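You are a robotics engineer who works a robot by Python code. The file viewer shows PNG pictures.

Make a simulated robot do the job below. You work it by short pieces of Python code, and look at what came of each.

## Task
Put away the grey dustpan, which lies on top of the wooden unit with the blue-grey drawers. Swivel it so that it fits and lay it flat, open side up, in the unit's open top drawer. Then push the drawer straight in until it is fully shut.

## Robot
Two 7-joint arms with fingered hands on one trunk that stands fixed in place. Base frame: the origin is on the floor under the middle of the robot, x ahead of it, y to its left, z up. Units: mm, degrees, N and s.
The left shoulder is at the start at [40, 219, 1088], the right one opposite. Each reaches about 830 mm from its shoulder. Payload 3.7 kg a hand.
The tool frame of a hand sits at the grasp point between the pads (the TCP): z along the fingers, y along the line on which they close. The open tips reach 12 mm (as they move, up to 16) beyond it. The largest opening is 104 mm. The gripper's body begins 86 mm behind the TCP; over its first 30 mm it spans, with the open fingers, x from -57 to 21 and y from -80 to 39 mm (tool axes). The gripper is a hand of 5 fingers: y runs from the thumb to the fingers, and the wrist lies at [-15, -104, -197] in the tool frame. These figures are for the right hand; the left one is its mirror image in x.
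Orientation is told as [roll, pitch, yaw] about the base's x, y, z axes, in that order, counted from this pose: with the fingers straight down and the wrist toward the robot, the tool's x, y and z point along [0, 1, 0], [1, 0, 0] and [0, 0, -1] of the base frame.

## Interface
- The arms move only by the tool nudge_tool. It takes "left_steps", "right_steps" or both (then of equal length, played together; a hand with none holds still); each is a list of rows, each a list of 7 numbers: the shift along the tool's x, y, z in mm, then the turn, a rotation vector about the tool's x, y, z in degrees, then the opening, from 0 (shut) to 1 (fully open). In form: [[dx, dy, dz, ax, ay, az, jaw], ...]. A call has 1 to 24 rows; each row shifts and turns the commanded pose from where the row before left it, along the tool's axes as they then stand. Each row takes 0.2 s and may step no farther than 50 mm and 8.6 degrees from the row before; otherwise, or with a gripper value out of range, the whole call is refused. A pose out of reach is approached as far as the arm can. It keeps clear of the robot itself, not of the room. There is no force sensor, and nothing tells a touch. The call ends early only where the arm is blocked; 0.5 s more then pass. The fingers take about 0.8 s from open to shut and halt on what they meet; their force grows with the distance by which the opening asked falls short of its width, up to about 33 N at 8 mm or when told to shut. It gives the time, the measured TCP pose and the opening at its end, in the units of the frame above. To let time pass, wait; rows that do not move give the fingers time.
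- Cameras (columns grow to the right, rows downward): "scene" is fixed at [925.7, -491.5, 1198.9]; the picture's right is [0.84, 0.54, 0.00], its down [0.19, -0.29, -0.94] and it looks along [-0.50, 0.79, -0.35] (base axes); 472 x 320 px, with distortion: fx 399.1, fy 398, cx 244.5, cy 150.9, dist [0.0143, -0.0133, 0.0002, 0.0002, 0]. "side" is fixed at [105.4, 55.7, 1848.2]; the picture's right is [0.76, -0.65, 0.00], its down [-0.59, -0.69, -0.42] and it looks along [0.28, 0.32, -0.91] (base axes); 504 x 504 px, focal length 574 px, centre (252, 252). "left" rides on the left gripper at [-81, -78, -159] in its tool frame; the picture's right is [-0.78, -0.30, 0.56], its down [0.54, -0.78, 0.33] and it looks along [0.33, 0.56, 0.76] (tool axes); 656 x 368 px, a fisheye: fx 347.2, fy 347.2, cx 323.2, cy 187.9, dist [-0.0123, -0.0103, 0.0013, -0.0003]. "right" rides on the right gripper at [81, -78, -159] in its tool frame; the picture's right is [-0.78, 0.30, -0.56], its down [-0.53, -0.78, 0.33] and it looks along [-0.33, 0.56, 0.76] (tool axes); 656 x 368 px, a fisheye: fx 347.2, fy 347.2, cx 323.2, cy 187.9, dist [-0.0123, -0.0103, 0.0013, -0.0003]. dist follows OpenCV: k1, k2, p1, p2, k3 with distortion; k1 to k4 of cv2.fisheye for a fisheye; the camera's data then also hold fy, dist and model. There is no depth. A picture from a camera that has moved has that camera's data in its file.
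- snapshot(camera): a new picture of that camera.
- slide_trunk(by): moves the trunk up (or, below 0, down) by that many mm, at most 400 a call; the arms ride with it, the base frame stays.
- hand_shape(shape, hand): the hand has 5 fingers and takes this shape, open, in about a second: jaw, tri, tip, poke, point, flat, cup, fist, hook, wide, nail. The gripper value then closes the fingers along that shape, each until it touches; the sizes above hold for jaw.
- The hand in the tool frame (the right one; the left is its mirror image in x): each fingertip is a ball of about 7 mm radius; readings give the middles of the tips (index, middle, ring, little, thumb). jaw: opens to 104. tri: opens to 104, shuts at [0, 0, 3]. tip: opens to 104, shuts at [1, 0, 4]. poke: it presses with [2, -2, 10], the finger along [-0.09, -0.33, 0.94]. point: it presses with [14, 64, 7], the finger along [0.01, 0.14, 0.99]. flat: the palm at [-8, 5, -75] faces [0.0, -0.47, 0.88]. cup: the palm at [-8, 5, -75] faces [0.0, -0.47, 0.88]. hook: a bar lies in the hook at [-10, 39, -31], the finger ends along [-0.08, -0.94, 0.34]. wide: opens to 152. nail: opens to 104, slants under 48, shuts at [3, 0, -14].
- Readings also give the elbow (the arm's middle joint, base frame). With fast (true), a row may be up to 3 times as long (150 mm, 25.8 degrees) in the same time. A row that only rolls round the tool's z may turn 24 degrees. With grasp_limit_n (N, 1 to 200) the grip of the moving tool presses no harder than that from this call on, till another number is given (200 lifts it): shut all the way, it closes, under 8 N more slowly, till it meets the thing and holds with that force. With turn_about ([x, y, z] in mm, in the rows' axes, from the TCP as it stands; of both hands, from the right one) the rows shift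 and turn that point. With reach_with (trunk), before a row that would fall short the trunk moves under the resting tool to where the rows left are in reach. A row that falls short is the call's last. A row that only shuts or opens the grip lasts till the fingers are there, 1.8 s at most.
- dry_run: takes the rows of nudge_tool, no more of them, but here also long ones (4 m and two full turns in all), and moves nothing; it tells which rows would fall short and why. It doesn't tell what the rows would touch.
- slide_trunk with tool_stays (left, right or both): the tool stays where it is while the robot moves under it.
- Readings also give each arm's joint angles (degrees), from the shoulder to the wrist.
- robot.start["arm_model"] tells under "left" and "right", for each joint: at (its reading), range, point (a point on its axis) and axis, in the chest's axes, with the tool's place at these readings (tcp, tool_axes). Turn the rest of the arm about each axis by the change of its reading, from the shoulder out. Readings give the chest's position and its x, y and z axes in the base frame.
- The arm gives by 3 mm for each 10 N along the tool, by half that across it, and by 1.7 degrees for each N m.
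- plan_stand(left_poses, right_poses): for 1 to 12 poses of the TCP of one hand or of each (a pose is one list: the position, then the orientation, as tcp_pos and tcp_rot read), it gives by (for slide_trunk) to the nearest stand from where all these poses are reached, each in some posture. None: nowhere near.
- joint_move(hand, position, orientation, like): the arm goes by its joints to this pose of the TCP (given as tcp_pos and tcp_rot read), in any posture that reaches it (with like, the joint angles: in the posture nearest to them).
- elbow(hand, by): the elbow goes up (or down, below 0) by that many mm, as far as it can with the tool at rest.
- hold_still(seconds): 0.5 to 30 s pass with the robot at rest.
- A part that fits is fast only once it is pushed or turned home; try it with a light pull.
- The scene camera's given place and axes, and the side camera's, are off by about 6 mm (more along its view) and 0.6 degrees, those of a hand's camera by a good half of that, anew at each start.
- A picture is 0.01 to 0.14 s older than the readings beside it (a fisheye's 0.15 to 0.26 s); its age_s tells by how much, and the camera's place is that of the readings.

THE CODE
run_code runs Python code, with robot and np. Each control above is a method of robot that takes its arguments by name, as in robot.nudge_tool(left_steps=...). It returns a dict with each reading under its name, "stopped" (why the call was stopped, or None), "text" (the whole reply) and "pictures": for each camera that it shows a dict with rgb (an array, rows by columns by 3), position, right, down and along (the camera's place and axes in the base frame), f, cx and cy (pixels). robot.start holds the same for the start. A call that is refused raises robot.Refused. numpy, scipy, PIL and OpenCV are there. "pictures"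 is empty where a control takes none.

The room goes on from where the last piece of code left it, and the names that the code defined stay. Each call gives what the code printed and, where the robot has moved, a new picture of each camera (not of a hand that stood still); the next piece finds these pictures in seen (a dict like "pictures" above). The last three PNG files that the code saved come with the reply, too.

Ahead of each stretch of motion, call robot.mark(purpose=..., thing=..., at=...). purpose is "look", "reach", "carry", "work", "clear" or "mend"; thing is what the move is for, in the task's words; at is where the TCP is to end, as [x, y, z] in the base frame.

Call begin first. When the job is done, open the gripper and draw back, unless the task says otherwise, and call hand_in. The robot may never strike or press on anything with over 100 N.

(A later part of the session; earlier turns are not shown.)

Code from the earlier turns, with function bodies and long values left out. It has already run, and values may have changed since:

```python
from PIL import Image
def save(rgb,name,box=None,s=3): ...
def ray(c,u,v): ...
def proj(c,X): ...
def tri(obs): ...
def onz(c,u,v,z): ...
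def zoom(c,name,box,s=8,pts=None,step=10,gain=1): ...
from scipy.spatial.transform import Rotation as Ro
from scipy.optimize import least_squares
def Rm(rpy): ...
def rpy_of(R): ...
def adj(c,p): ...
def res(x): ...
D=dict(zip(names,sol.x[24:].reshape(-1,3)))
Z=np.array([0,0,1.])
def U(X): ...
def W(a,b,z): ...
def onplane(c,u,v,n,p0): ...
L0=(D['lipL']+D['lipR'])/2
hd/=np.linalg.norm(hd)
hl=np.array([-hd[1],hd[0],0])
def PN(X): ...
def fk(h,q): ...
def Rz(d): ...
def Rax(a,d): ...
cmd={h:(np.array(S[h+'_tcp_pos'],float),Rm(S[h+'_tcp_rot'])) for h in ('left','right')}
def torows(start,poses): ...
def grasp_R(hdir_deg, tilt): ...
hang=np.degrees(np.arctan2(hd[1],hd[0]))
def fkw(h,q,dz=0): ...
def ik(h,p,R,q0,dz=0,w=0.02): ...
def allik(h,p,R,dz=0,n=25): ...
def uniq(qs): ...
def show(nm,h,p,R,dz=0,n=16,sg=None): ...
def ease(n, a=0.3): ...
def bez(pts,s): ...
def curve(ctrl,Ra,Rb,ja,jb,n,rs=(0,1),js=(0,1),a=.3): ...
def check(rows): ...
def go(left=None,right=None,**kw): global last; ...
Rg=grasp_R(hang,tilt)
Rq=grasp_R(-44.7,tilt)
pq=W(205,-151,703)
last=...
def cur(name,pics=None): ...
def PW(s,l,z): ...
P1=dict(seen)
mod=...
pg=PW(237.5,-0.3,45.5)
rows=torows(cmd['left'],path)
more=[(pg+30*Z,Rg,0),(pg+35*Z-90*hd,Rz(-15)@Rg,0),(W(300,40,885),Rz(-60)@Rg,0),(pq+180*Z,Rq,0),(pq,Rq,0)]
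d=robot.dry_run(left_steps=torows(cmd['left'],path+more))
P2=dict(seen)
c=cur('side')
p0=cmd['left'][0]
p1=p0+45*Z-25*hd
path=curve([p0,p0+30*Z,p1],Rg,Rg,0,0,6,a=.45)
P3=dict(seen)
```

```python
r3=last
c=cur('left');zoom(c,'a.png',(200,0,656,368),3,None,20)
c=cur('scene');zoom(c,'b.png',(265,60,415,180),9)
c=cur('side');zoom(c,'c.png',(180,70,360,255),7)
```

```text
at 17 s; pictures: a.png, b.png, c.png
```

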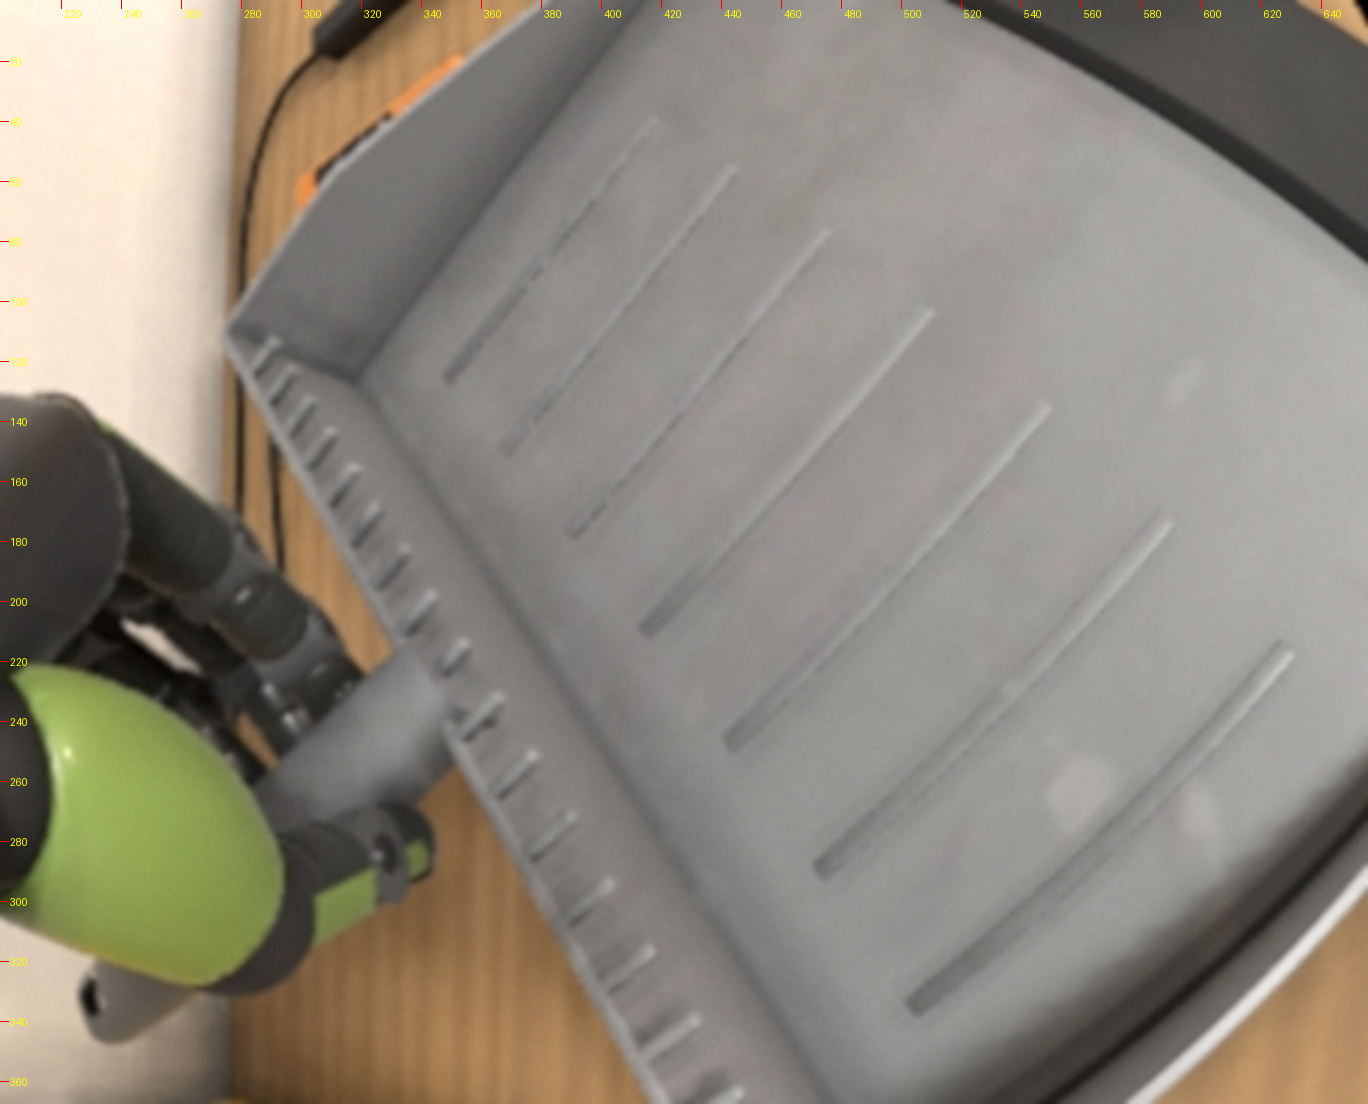

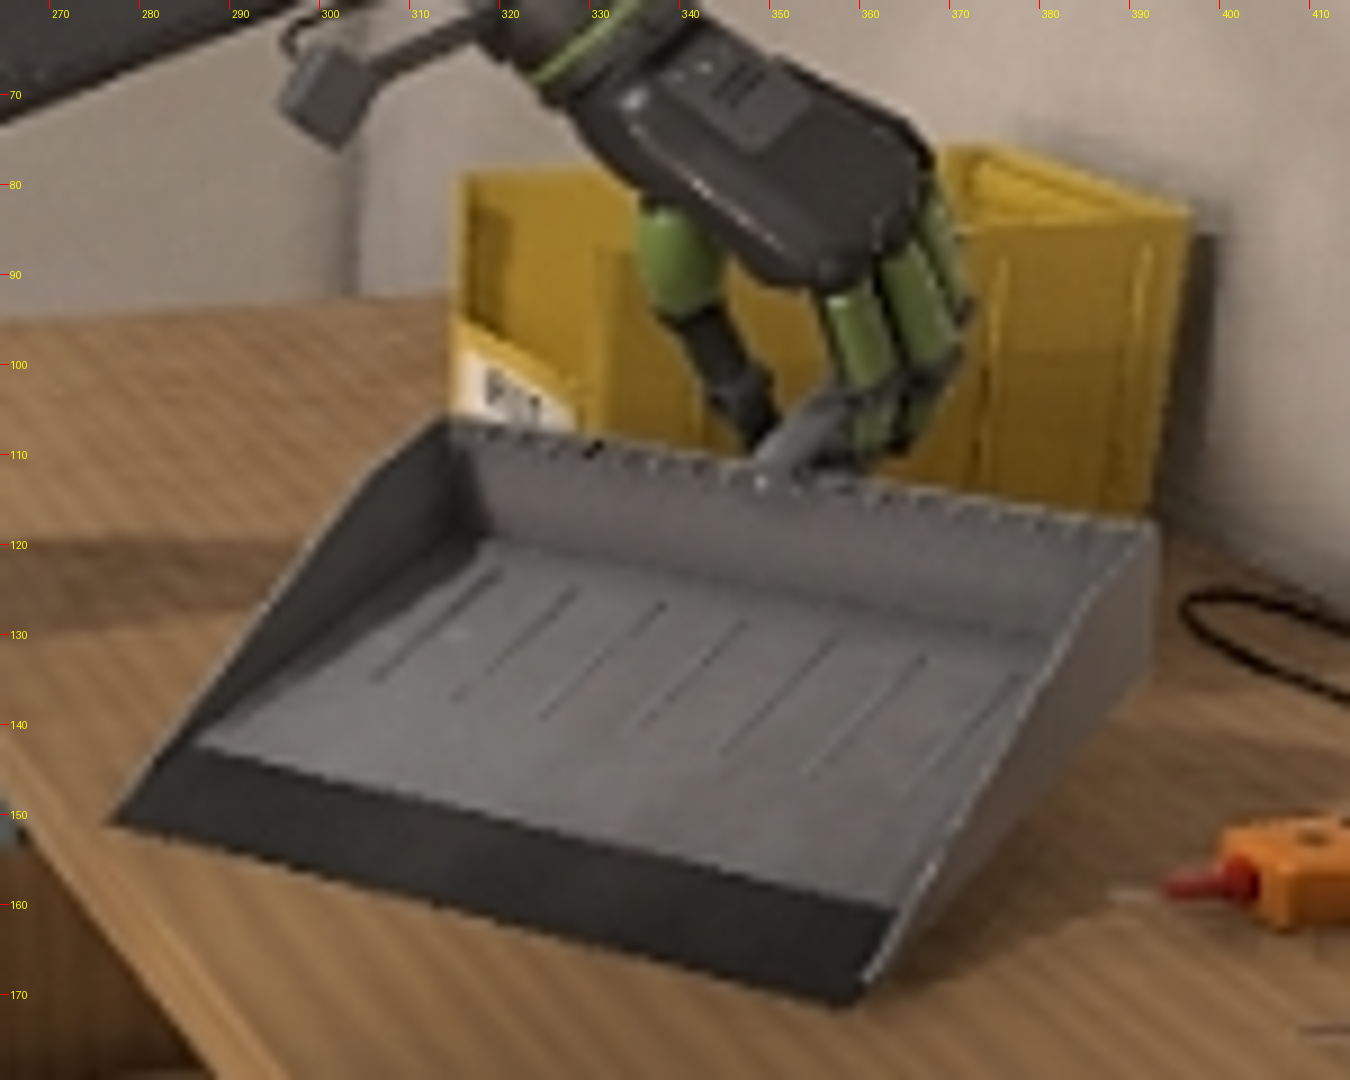

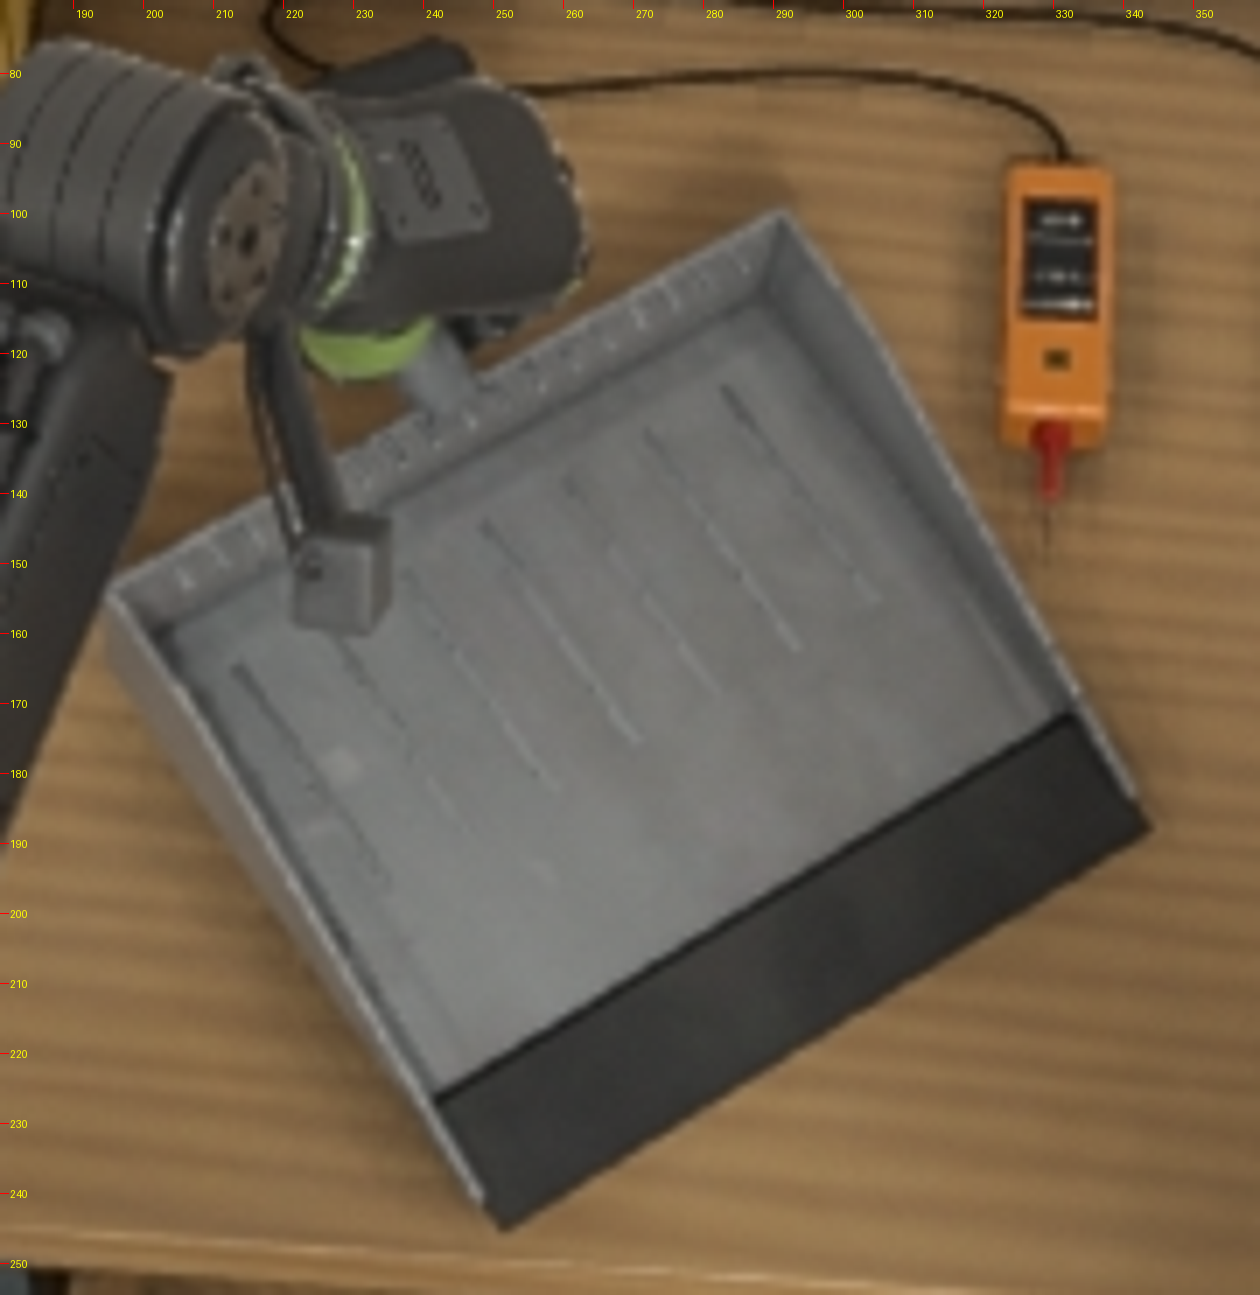

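```python
zoom(P1['left'],'a.png',(320,0,656,368),4,None,20)
zoom(P2['left'],'b.png',(270,0,656,368),4,None,20)
zoom(P3['left'],'c.png',(270,0,656,368),4,None,20)
```

```text
at 17 s; pictures: a.png, b.png, c.png
```

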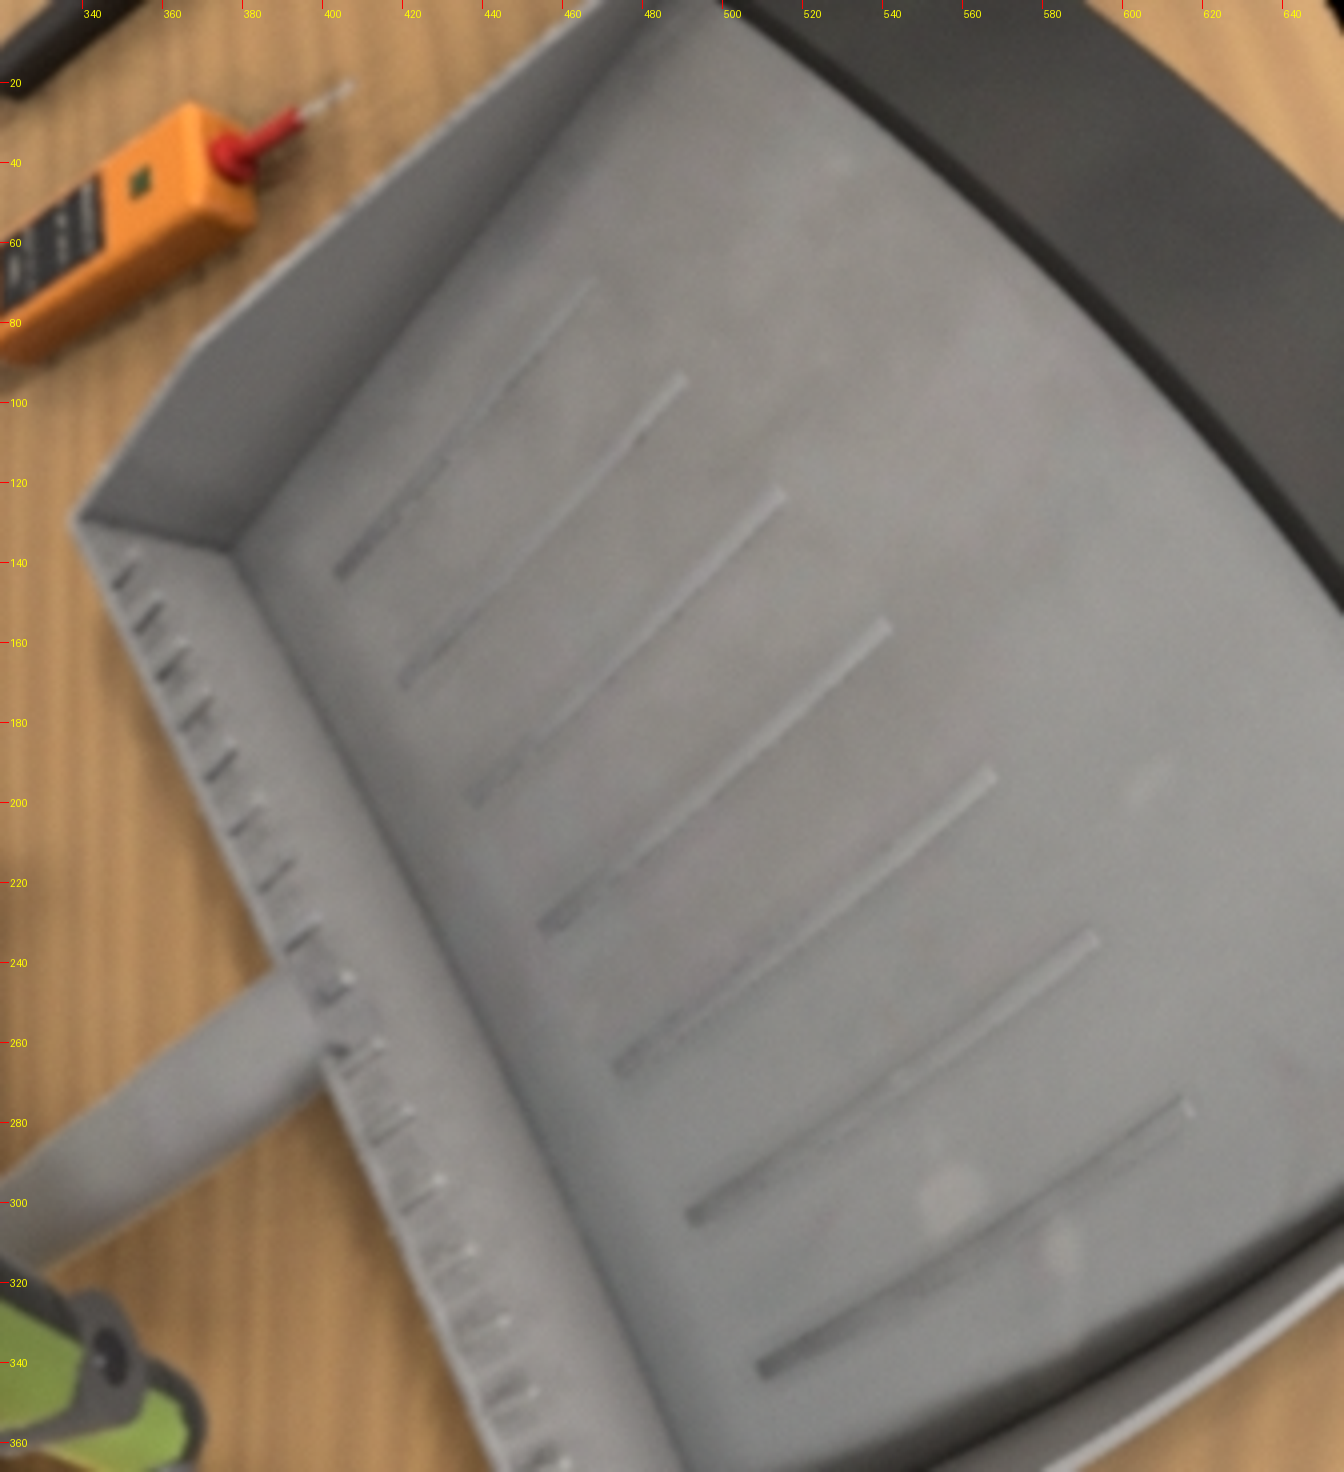

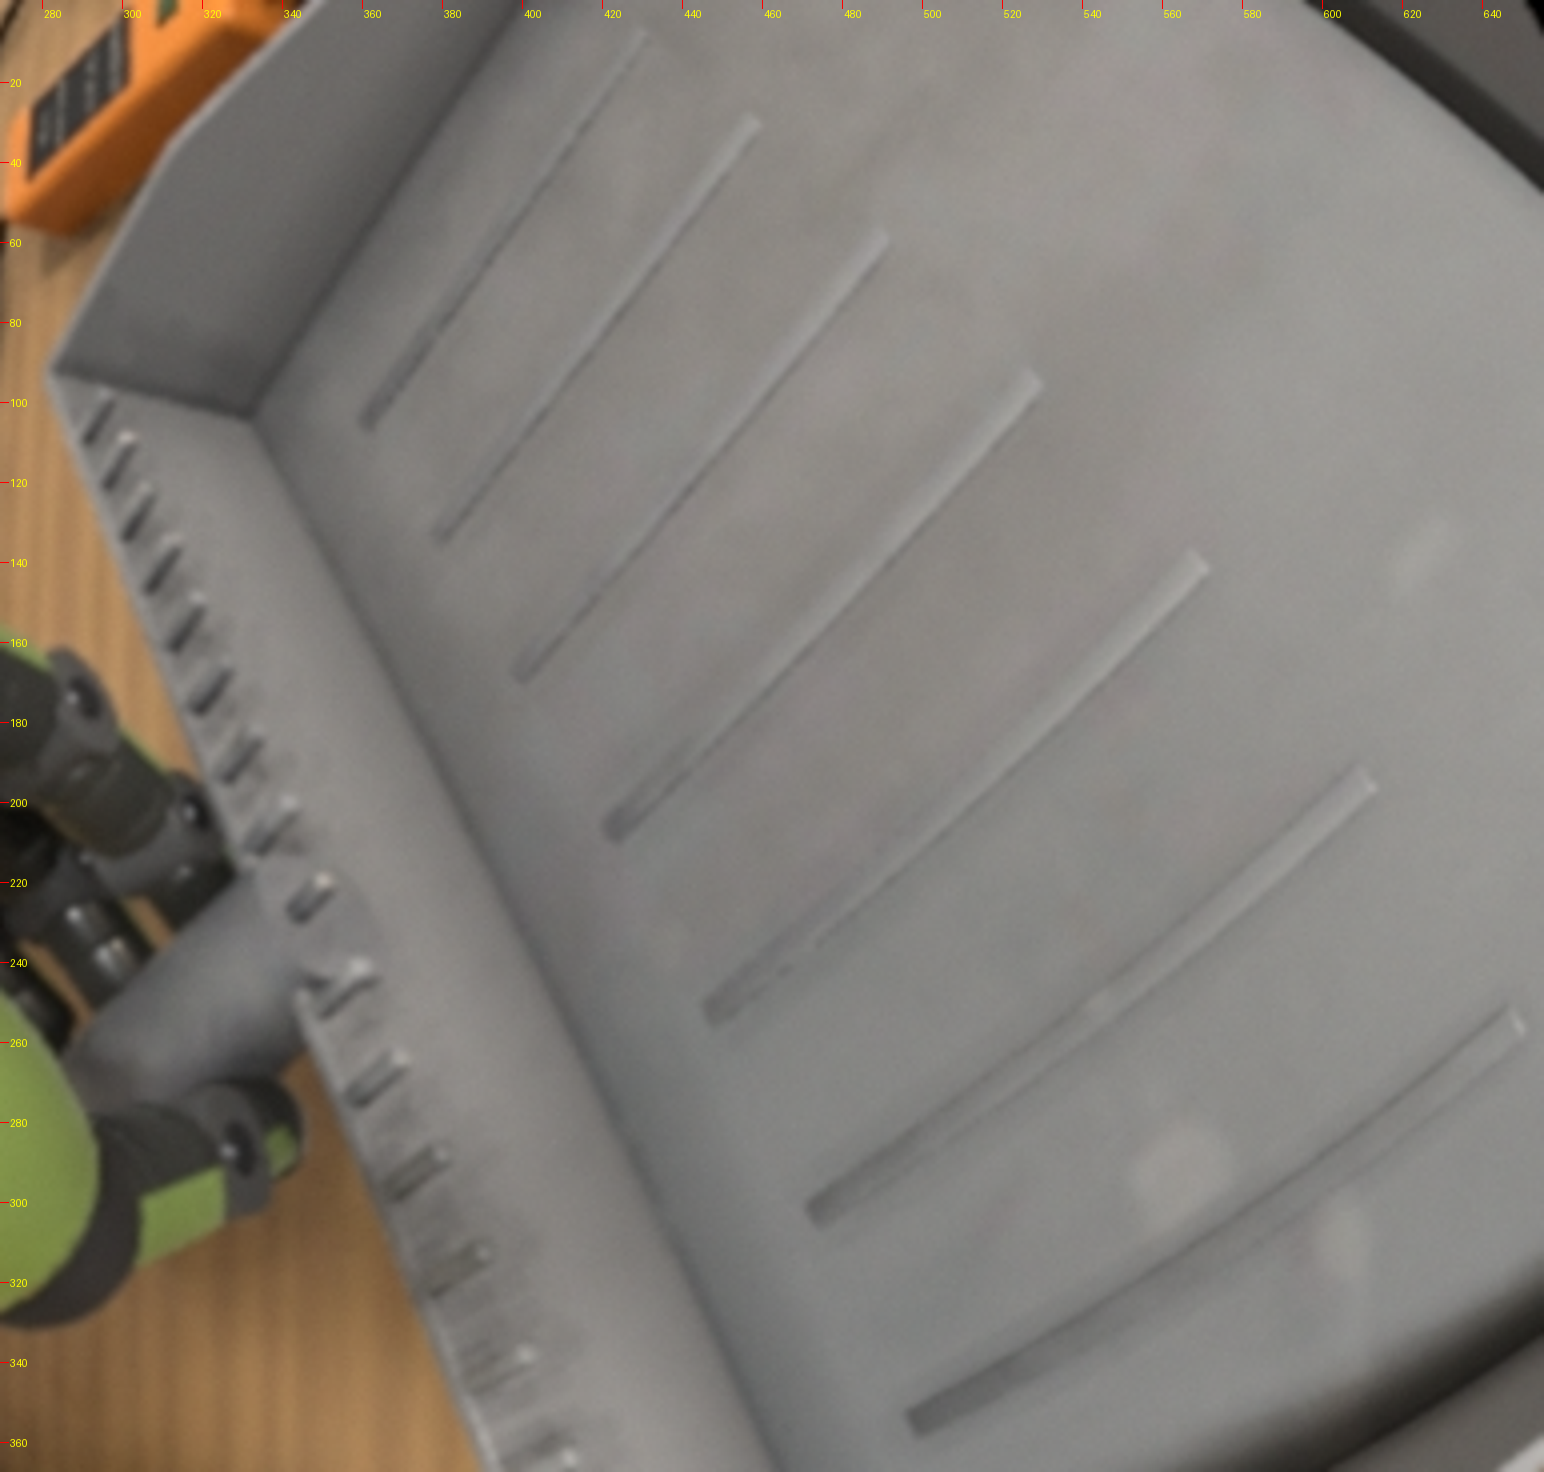

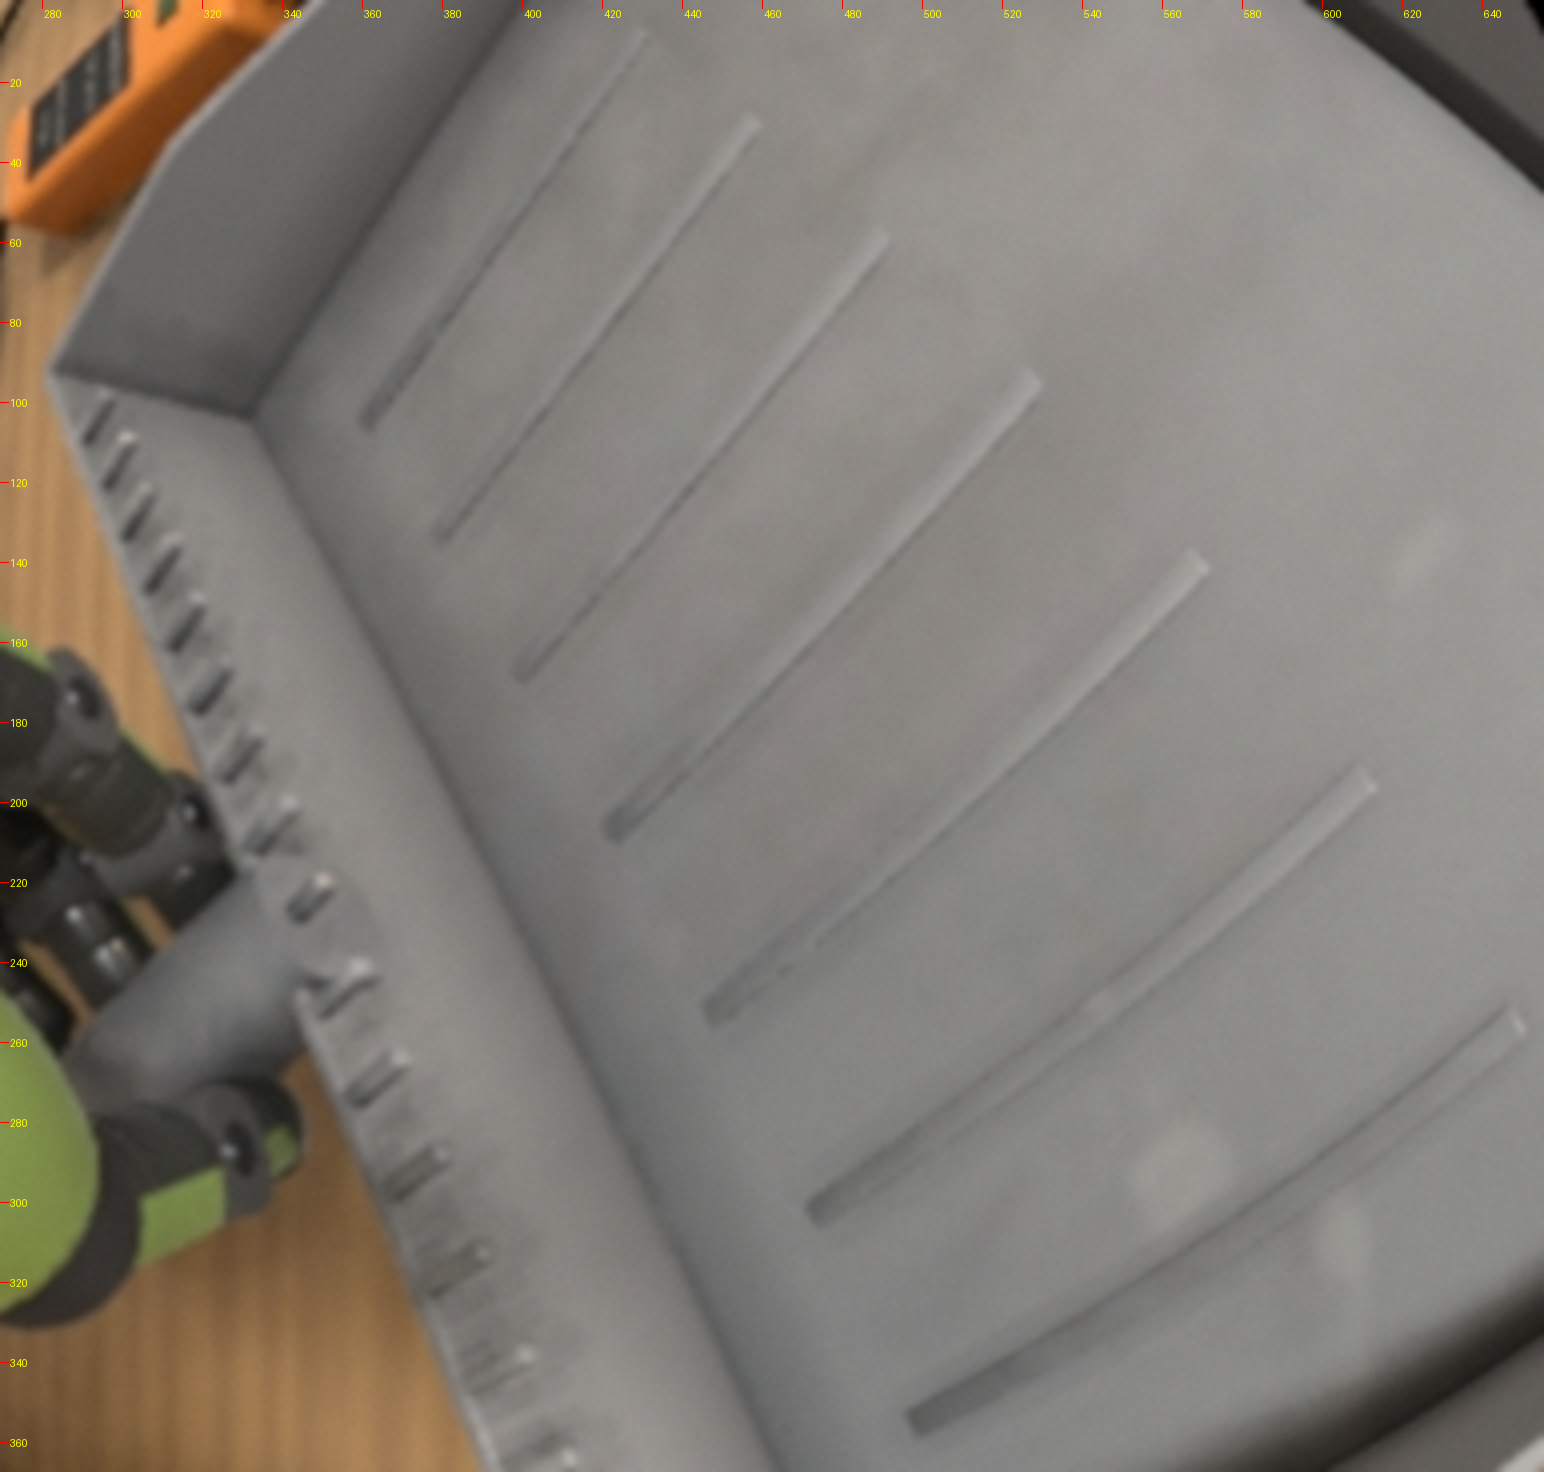

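```python
P3=dict(seen)
rear1=[(403.7,143.7),(420.2,171),(437.5,200.2),(455.2,232.5),(473.7,267.7),(491.7,304.5),(509.5,342.7)]
front1=[(468.5,70),(491,94),(515.5,122.5),(541.2,155.5),(567.7,192.7),(593.5,233.5),(616.7,275.7)]
c1=cur('left',P1)
for z in (803,):
    M_r=np.array([PN(onz(c1,*uv,z)) for uv in rear1]);M_f=np.array([PN(onz(c1,*uv,z)) for uv in front1]);print(M_r,M_f)
M={'lipL':[0,120.6,1],'lipR':[0,-120.6,1],'backR':[212.5,-120,51],'backL':[212.5,120,51],'hole':[326.5,0,61.8]}
for i in range(7): M[f'r{i}']=M_r[i];M[f'f{i}']=M_f[i]
Rpan0=np.stack([hd,hl,Z],1)
def fitpan(ob,x0=None):
    def f(x):
        R=Ro.from_euler('xyz',x[3:],degrees=True).as_matrix();r=[]
        for c,d in ob:
            for k,uv in d.items(): r+=list(proj(c,x[:3]+R@np.array(M[k]))[0]-uv)
        return np.array(r)
    s=least_squares(f,x0 if x0 is not None else np.r_[L0,0,0,hang],loss='soft_l1')
    R=Ro.from_euler('xyz',s.x[3:],degrees=True).as_matrix()
    print('pose',s.x,'rms',np.sqrt(np.mean(s.fun**2)).round(2))
    for k in ('lipL','lipR','backL','backR','hole'): print('  ',k,U(s.x[:3]+R@np.array(M[k])))
    return s.x,R
rear3=[(348.5,126.5),(367.8,151.2),(390.2,178.5),(414.2,210.5),(442.2,248.5),(472.2,290.8),(503.2,335.8)]
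front3=[(418.5,39.2),(444.8,55.5),(475.5,76.8),(509.8,103.5),(548.5,134.8),(588.8,173.2),(628.8,215.5)]
dl={**{f'r{i}':rear3[i] for i in range(7)},**{f'f{i}':front3[i] for i in range(7)},'backR':(274.5,109.5),'hole':(229.8,332.2)}
ob=[(cur('left'),dl),(cur('side'),{'lipL':(251.4,245.5),'lipR':(344.2,187.5),'backR':(291.4,99.2),'backL':(194.6,153.8)}),(cur('scene'),{'lipL':(276,151),'lipR':(358.7,171.6),'backR':(393.2,117.5),'backL':(313.4,105.6)})]
x3,R3=fitpan(ob);fitpan(ob[:1]);fitpan(ob[1:])
T=np.array(r3['left_tcp_pos']);R=Rm(r3['left_tcp_rot'])
tp=T+np.array(r3['left_fingertips'])@R.T
print('tips in pan',(tp-x3[:3])@R3)
print('handle axis in tool',[(R.T@(x3[:3]+R3@np.array([s,0,45+(s-215)*.1])-T)).round(1) for s in (215,240,265,290,330)])
```

```text
[[191.3 -92.8   3. ]
 [191.2 -61.4   3. ]
 [190.9 -31.3   3. ]
 [191.1  -1.4   3. ]
 [191.1  28.8   3. ]
 [191.3  58.7   3. ]
 [191.3  89.2   3. ]] [[105.8 -91.1   3. ]
 [105.7 -61.4   3. ]
 [105.6 -31.3   3. ]
 [105.8  -1.2   3. ]
 [105.8  29.    3. ]
 [105.8  59.3   3. ]
 [105.9  89.1   3. ]]
pose [552.1 418.3 801.5  -0.7 -10.3  84.8] rms 0.88
   lipL [369.1  10.  801. ]
   lipR [182.7 163.  803.9]
   backL [496.4 164.5 888.2]
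   backR [310.9 316.7 891. ]
   hole [473.8 325.6 920.6]
pose [552.5 418.3 801.2  -0.7 -10.3  84.9] rms 0.4
   lipL [368.8  10.2 800.7]
   lipR [182.5 163.4 803.6]
   backL [496.3 164.5 888. ]
   backR [310.9 316.9 890.9]
   hole [473.9 325.6 920.5]
pose [546.6 418.6 801.2  -0.7 -10.8  84.1] rms 0.41
   lipL [374.2   7.5 800.7]
   lipR [185.9 158.2 803.6]
   backL [499.2 162.8 889.6]
   backR [311.8 312.8 892.5]
   hole [474.5 323.4 923.1]
tips in pan [[231.8 -11.5  43.8]
 [245.6 -13.3  48.1]
 [261.6 -14.   56.3]
 [273.4 -14.5  70.8]
 [238.5  18.7  45.7]]
handle axis in tool [array([-21.2,   5.8,  -1.2]), array([3.4, 1.8, 2.2]), array([28. , -2.2,  5.7]), array([52.6, -6.2,  9.1]), array([ 91.9, -12.6,  14.5])]
at 17 s; pictures: none, as the robot has not moved
```

```python
p0=cmd['left'][0];p1=p0+26*Z-8*hd
path=curve([p0,p1],Rg,Rg,0,0,4,a=.45)
go(left=path)
```

```text
t: 21.1
left_tcp_pos: [567.7, 633.6, 917.7]
left_tcp_rot: [24.2, 0.0, -14.8]
left_opening: 10.8
left_shape: jaw
left_fingertips: [[-7.8, 13.1, 4.3], [10.7, 13.1, 2.7], [28.1, 13.3, 0.1], [43.2, 11.1, -11.8], [0.9, -16.9, 3.0]]
left_joint angles: [53.8, 53.9, -8.3, 58.0, 47.5, -72.8, -45.7]
left_elbow: [202.9, 475.4, 991.8]
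right_tcp_pos: [422.0, 60.9, 1076.9]
right_tcp_rot: [-0.1, 0.2, 0.0]
right_opening: 103.5
right_shape: jaw
right_fingertips: [[6.4, 57.8, 3.0], [-11.4, 58.5, 3.8], [-27.8, 59.1, 0.6], [-43.0, 56.8, -19.2], [-0.5, -59.2, 2.5]]
right_joint angles: [113.7, 8.1, -78.6, 99.7, -101.6, 101.3, -90.9]
right_elbow: [328.8, -241.5, 1217.9]
left joints allow a turn about the tool's z of: [30.0, -140.0]
trunk travel left (down, up): [-325.0, 146.0]
chest position: [2.4, 2.2, 1088.1]
chest axes: [[1.0, 0.0, -0.0021], [0.0, 1.0, -0.0027], [0.0021, 0.0027, 1.0]]
left err [-0.6  0.1  1.2] [ 0.2 -0.1 -0. ]
at 21 s; pictures: scene, left, side
```

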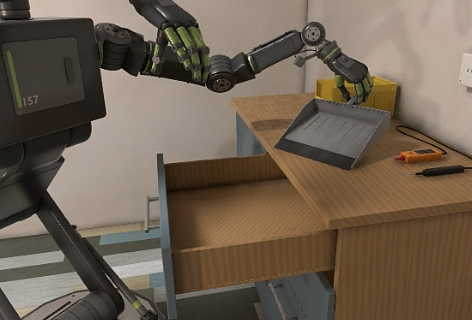

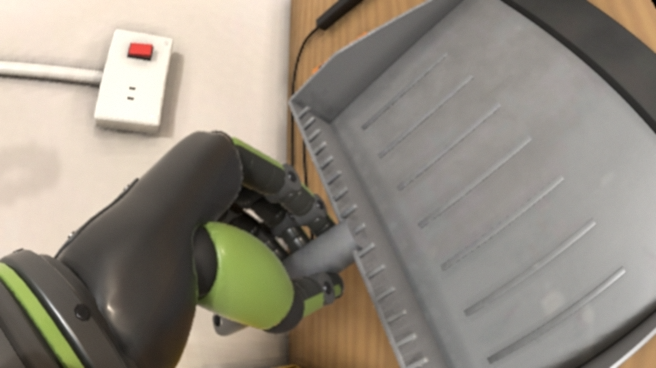

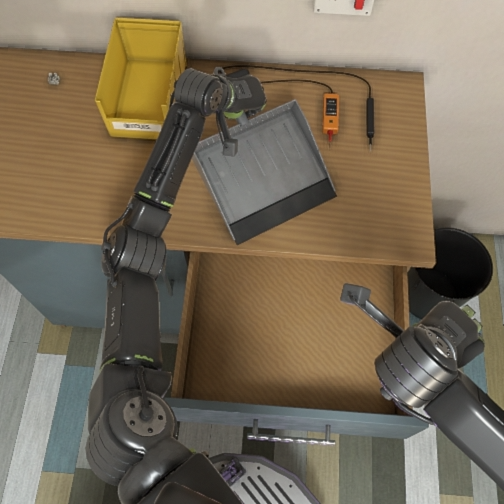

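```python
P4=dict(seen);r4=last
zoom(cur('left'),'a.png',(200,0,656,368),3,None,20)
zoom(cur('scene'),'b.png',(265,50,415,180),9)
zoom(cur('side'),'c.png',(180,70,360,255),7)
```

```text
at 21 s; pictures: a.png, b.png, c.png
```

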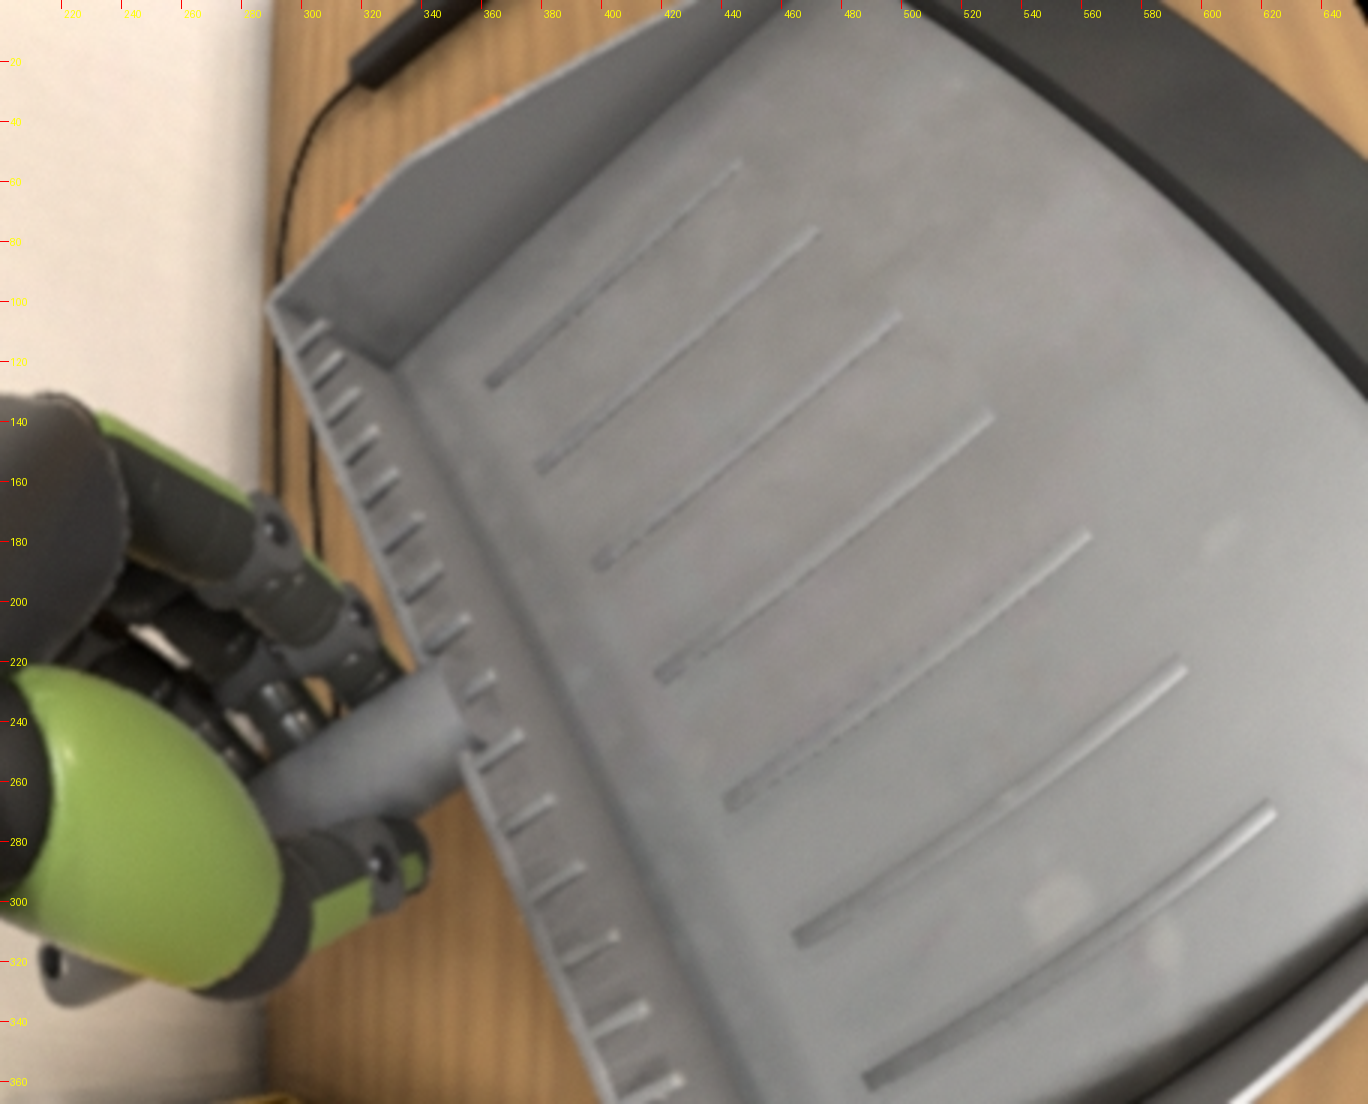

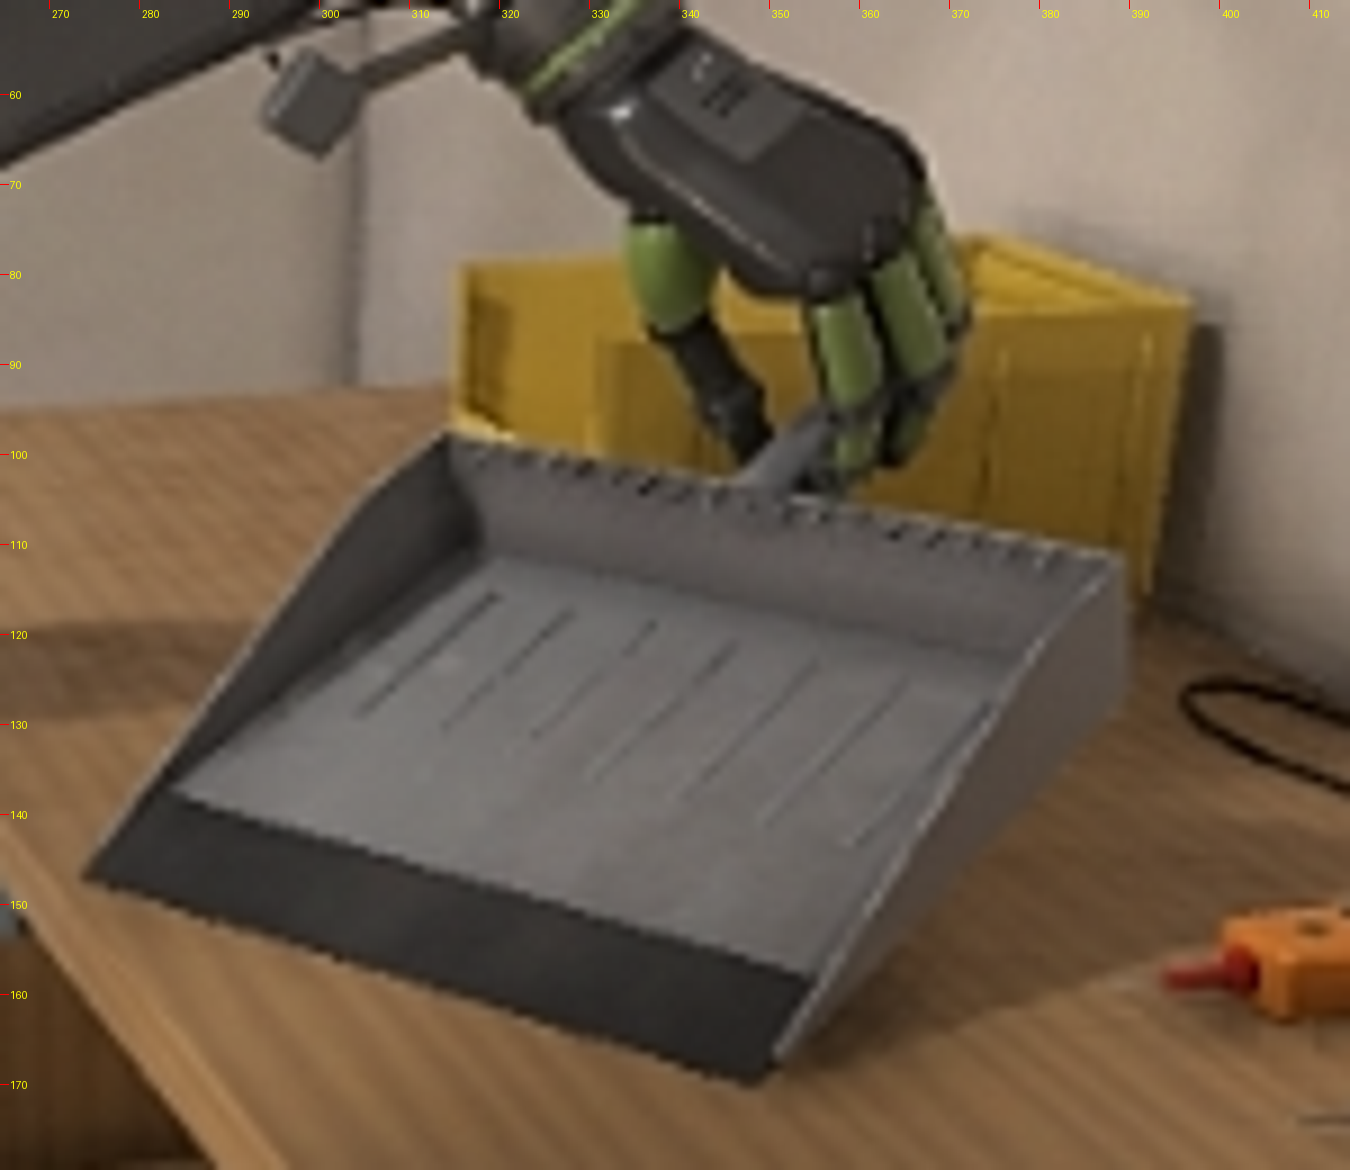

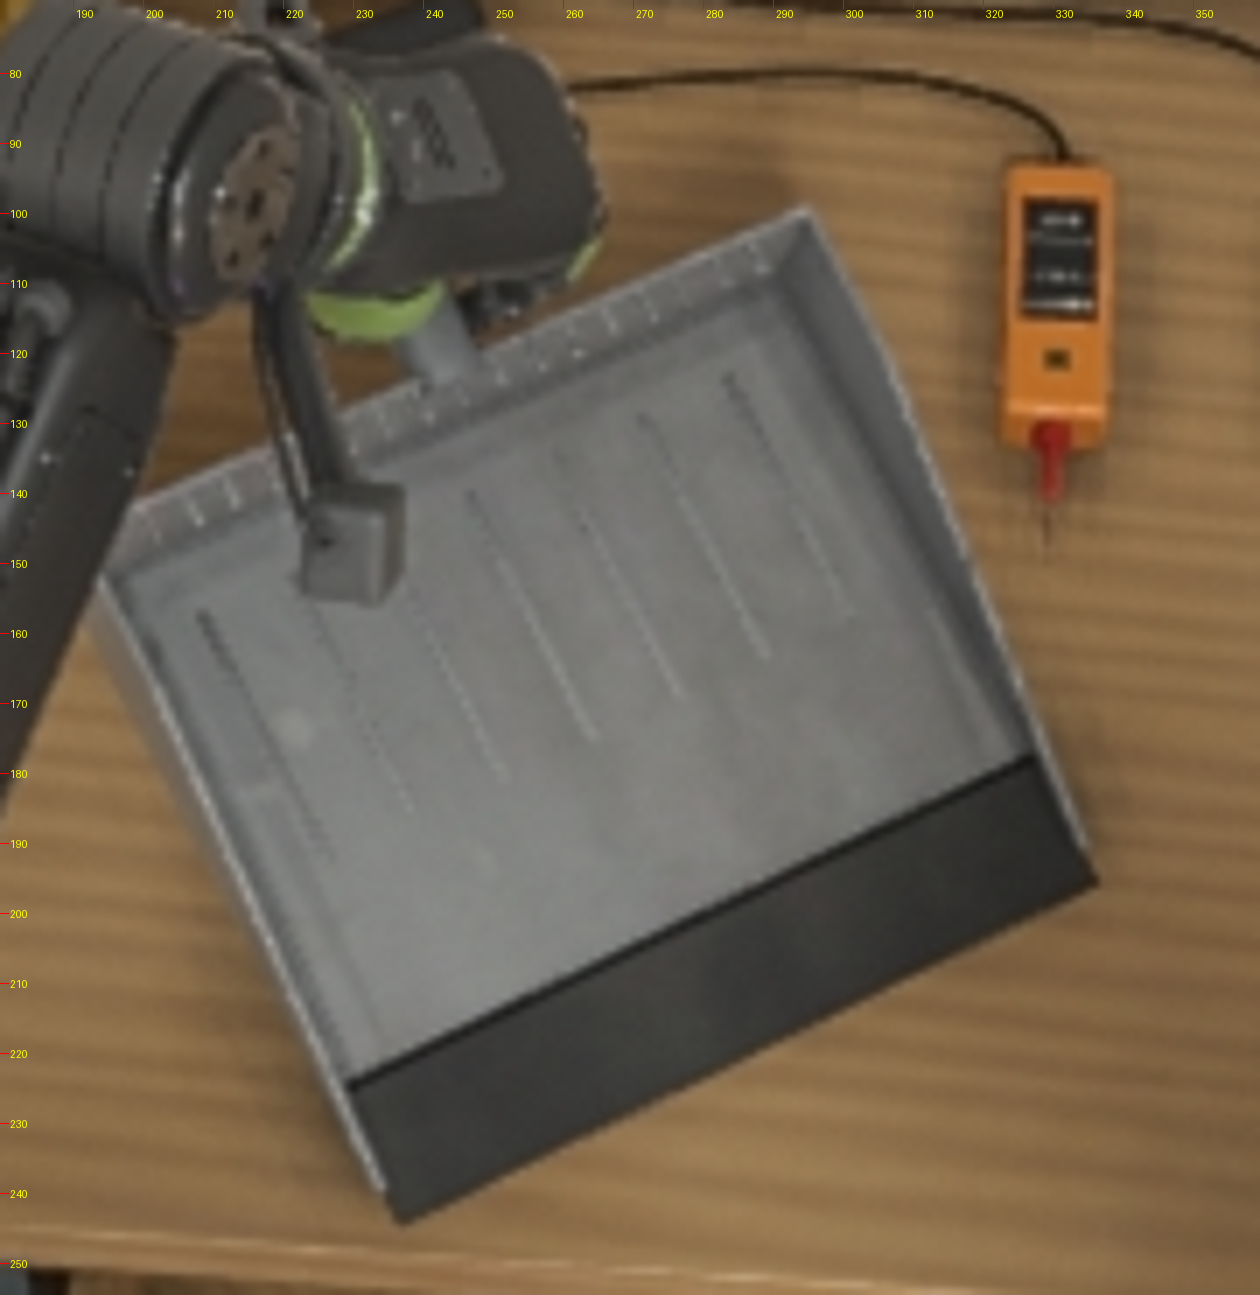

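```python
def px(l,s,ox,oy): return [((x/s)+ox-.5,(y/s)+oy-.5) for x,y in l]
def ribs(rear,front): return {**{f'r{i}':u for i,u in enumerate(rear) if u},**{f'f{i}':u for i,u in enumerate(front) if u}}
dl=ribs(px([(487,386),(539,471),(596,568),(659,679),(727,805),(796,941),(867,1083)],3,200,0),px([(742,162),(819,231),(900,314),(991,415),(1090,535),(1184,665),(1273,809)],3,200,0))
dl['backR'],dl['hole']=px([(267,302),(52,964)],3,200,0)
ds=dict(zip(('lipL','lipR','backR'),px([(400,1226),(1100,883),(808,204)],7,180,70)))
dc=dict(zip(('lipL','lipR','backR','backL'),px([(80,879),(757,1088),(1122,552),(445,432)],9,265,50)))
ob=[(cur('left'),dl),(cur('side'),ds),(cur('scene'),dc)]
x4,R4=fitpan(ob);fitpan(ob[:1]);fitpan(ob[1:])
T=np.array(r4['left_tcp_pos']);R=Rm(r4['left_tcp_rot'])
tp=T+np.array(r4['left_fingertips'])@R.T
print('tips in pan',(tp-x4[:3])@R4)
print('handle axis in tool',[(R.T@(x4[:3]+R4@np.array([s,0,45+(s-215)*.1])-T)).round(1) for s in (215,240,265,290,330)])
```

```text
pose [521.2 426.1 802.9  -0.  -16.7  77.7] rms 0.58
   lipL [405.1   5.6 803.8]
   lipR [201.4 134.9 803.9]
   backL [506.  165.7 912.7]
   backR [303.4 294.3 912.8]
   hole [461.6 319.5 955.8]
pose [520.8 425.9 803.6   0.1 -16.5  77.6] rms 0.41
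   lipL [405.3   5.3 804.7]
   lipR [201.5 134.3 804.4]
   backL [506.1 165.9 912.9]
   backR [303.3 294.3 912.6]
   hole [461.5 319.9 955.5]
pose [523.8 428.1 800.4  -0.2 -17.8  78.4] rms 0.25
   lipL [404.    7.8 801. ]
   lipR [201.7 139.1 801.8]
   backL [505.7 164.7 913.6]
   backR [304.4 295.5 914.3]
   hole [462.5 318.3 959.1]
tips in pan [[229.  -14.1  43.8]
 [247.1 -14.8  47.8]
 [264.  -15.7  52.7]
 [277.5 -13.9  66.5]
 [238.7  15.5  45.9]]
handle axis in tool [array([-22. ,  -0.4,   1.1]), array([ 3.1, -1.4,  1.9]), array([28.1, -2.4,  2.6]), array([53.2, -3.4,  3.4]), array([93.4, -5.1,  4.7])]
at 21 s; pictures: none, as the robot has not moved
```

```python
dl2=ribs(px([(365,427),(439,542),(519,679),(611,833),(710,1017),(812,1218),(914,1425)],4,270,0),px([(645,30),(755,118),(886,233),(1036,376),(1201,561),(1369,778),(1517,1020)],4,270,0))
dl2['backR']=px([(46,372)],4,270,0)[0]
fitpan([(cur('left',P2),dl2)])
sn={k:robot.snapshot(camera=k)['pictures'][k] for k in ('left','side','scene')}
for k in sn: print(k,np.abs(sn[k]['rgb'].astype(float)-P4[k]['rgb']).mean(),sn[k]['position'],P4[k]['position'])
def pair(name,pics,box,s,out):
    ims=[Image.fromarray(np.clip(p[name]['rgb']*1.5,0,255).astype(np.uint8)).crop(box).resize(((box[2]-box[0])*s,(box[3]-box[1])*s),Image.BICUBIC) for p in pics]
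    im=Image.new('RGB',(ims[0].width,ims[0].height*len(ims)))
    for i,a in enumerate(ims): im.paste(a,(0,i*a.height))
    im.save(out)
pair('scene',[P2,P3,P4],(265,135,385,180),10,'a.png')
```

```text
pose [520.8 434.7 801.9   0.2   1.   76.3] rms 0.41
   lipL [413.2  14.2 803.2]
   lipR [206.5 138.5 802.5]
   backL [522.6 197.4 849.4]
   backR [316.9 321.1 848.7]
   hole [478.6 357.1 857.8]
left 14.612357502651113 [ 459.4  518.9 1027. ] [ 457.7  518.4 1028.3]
side 1.5135293314856806 [ 105.4   55.7 1848.2] [ 105.4   55.7 1848.2]
scene 1.1379656603107344 [ 925.7 -491.5 1198.9] [ 925.7 -491.5 1198.9]
at 24 s; pictures: a.png
```

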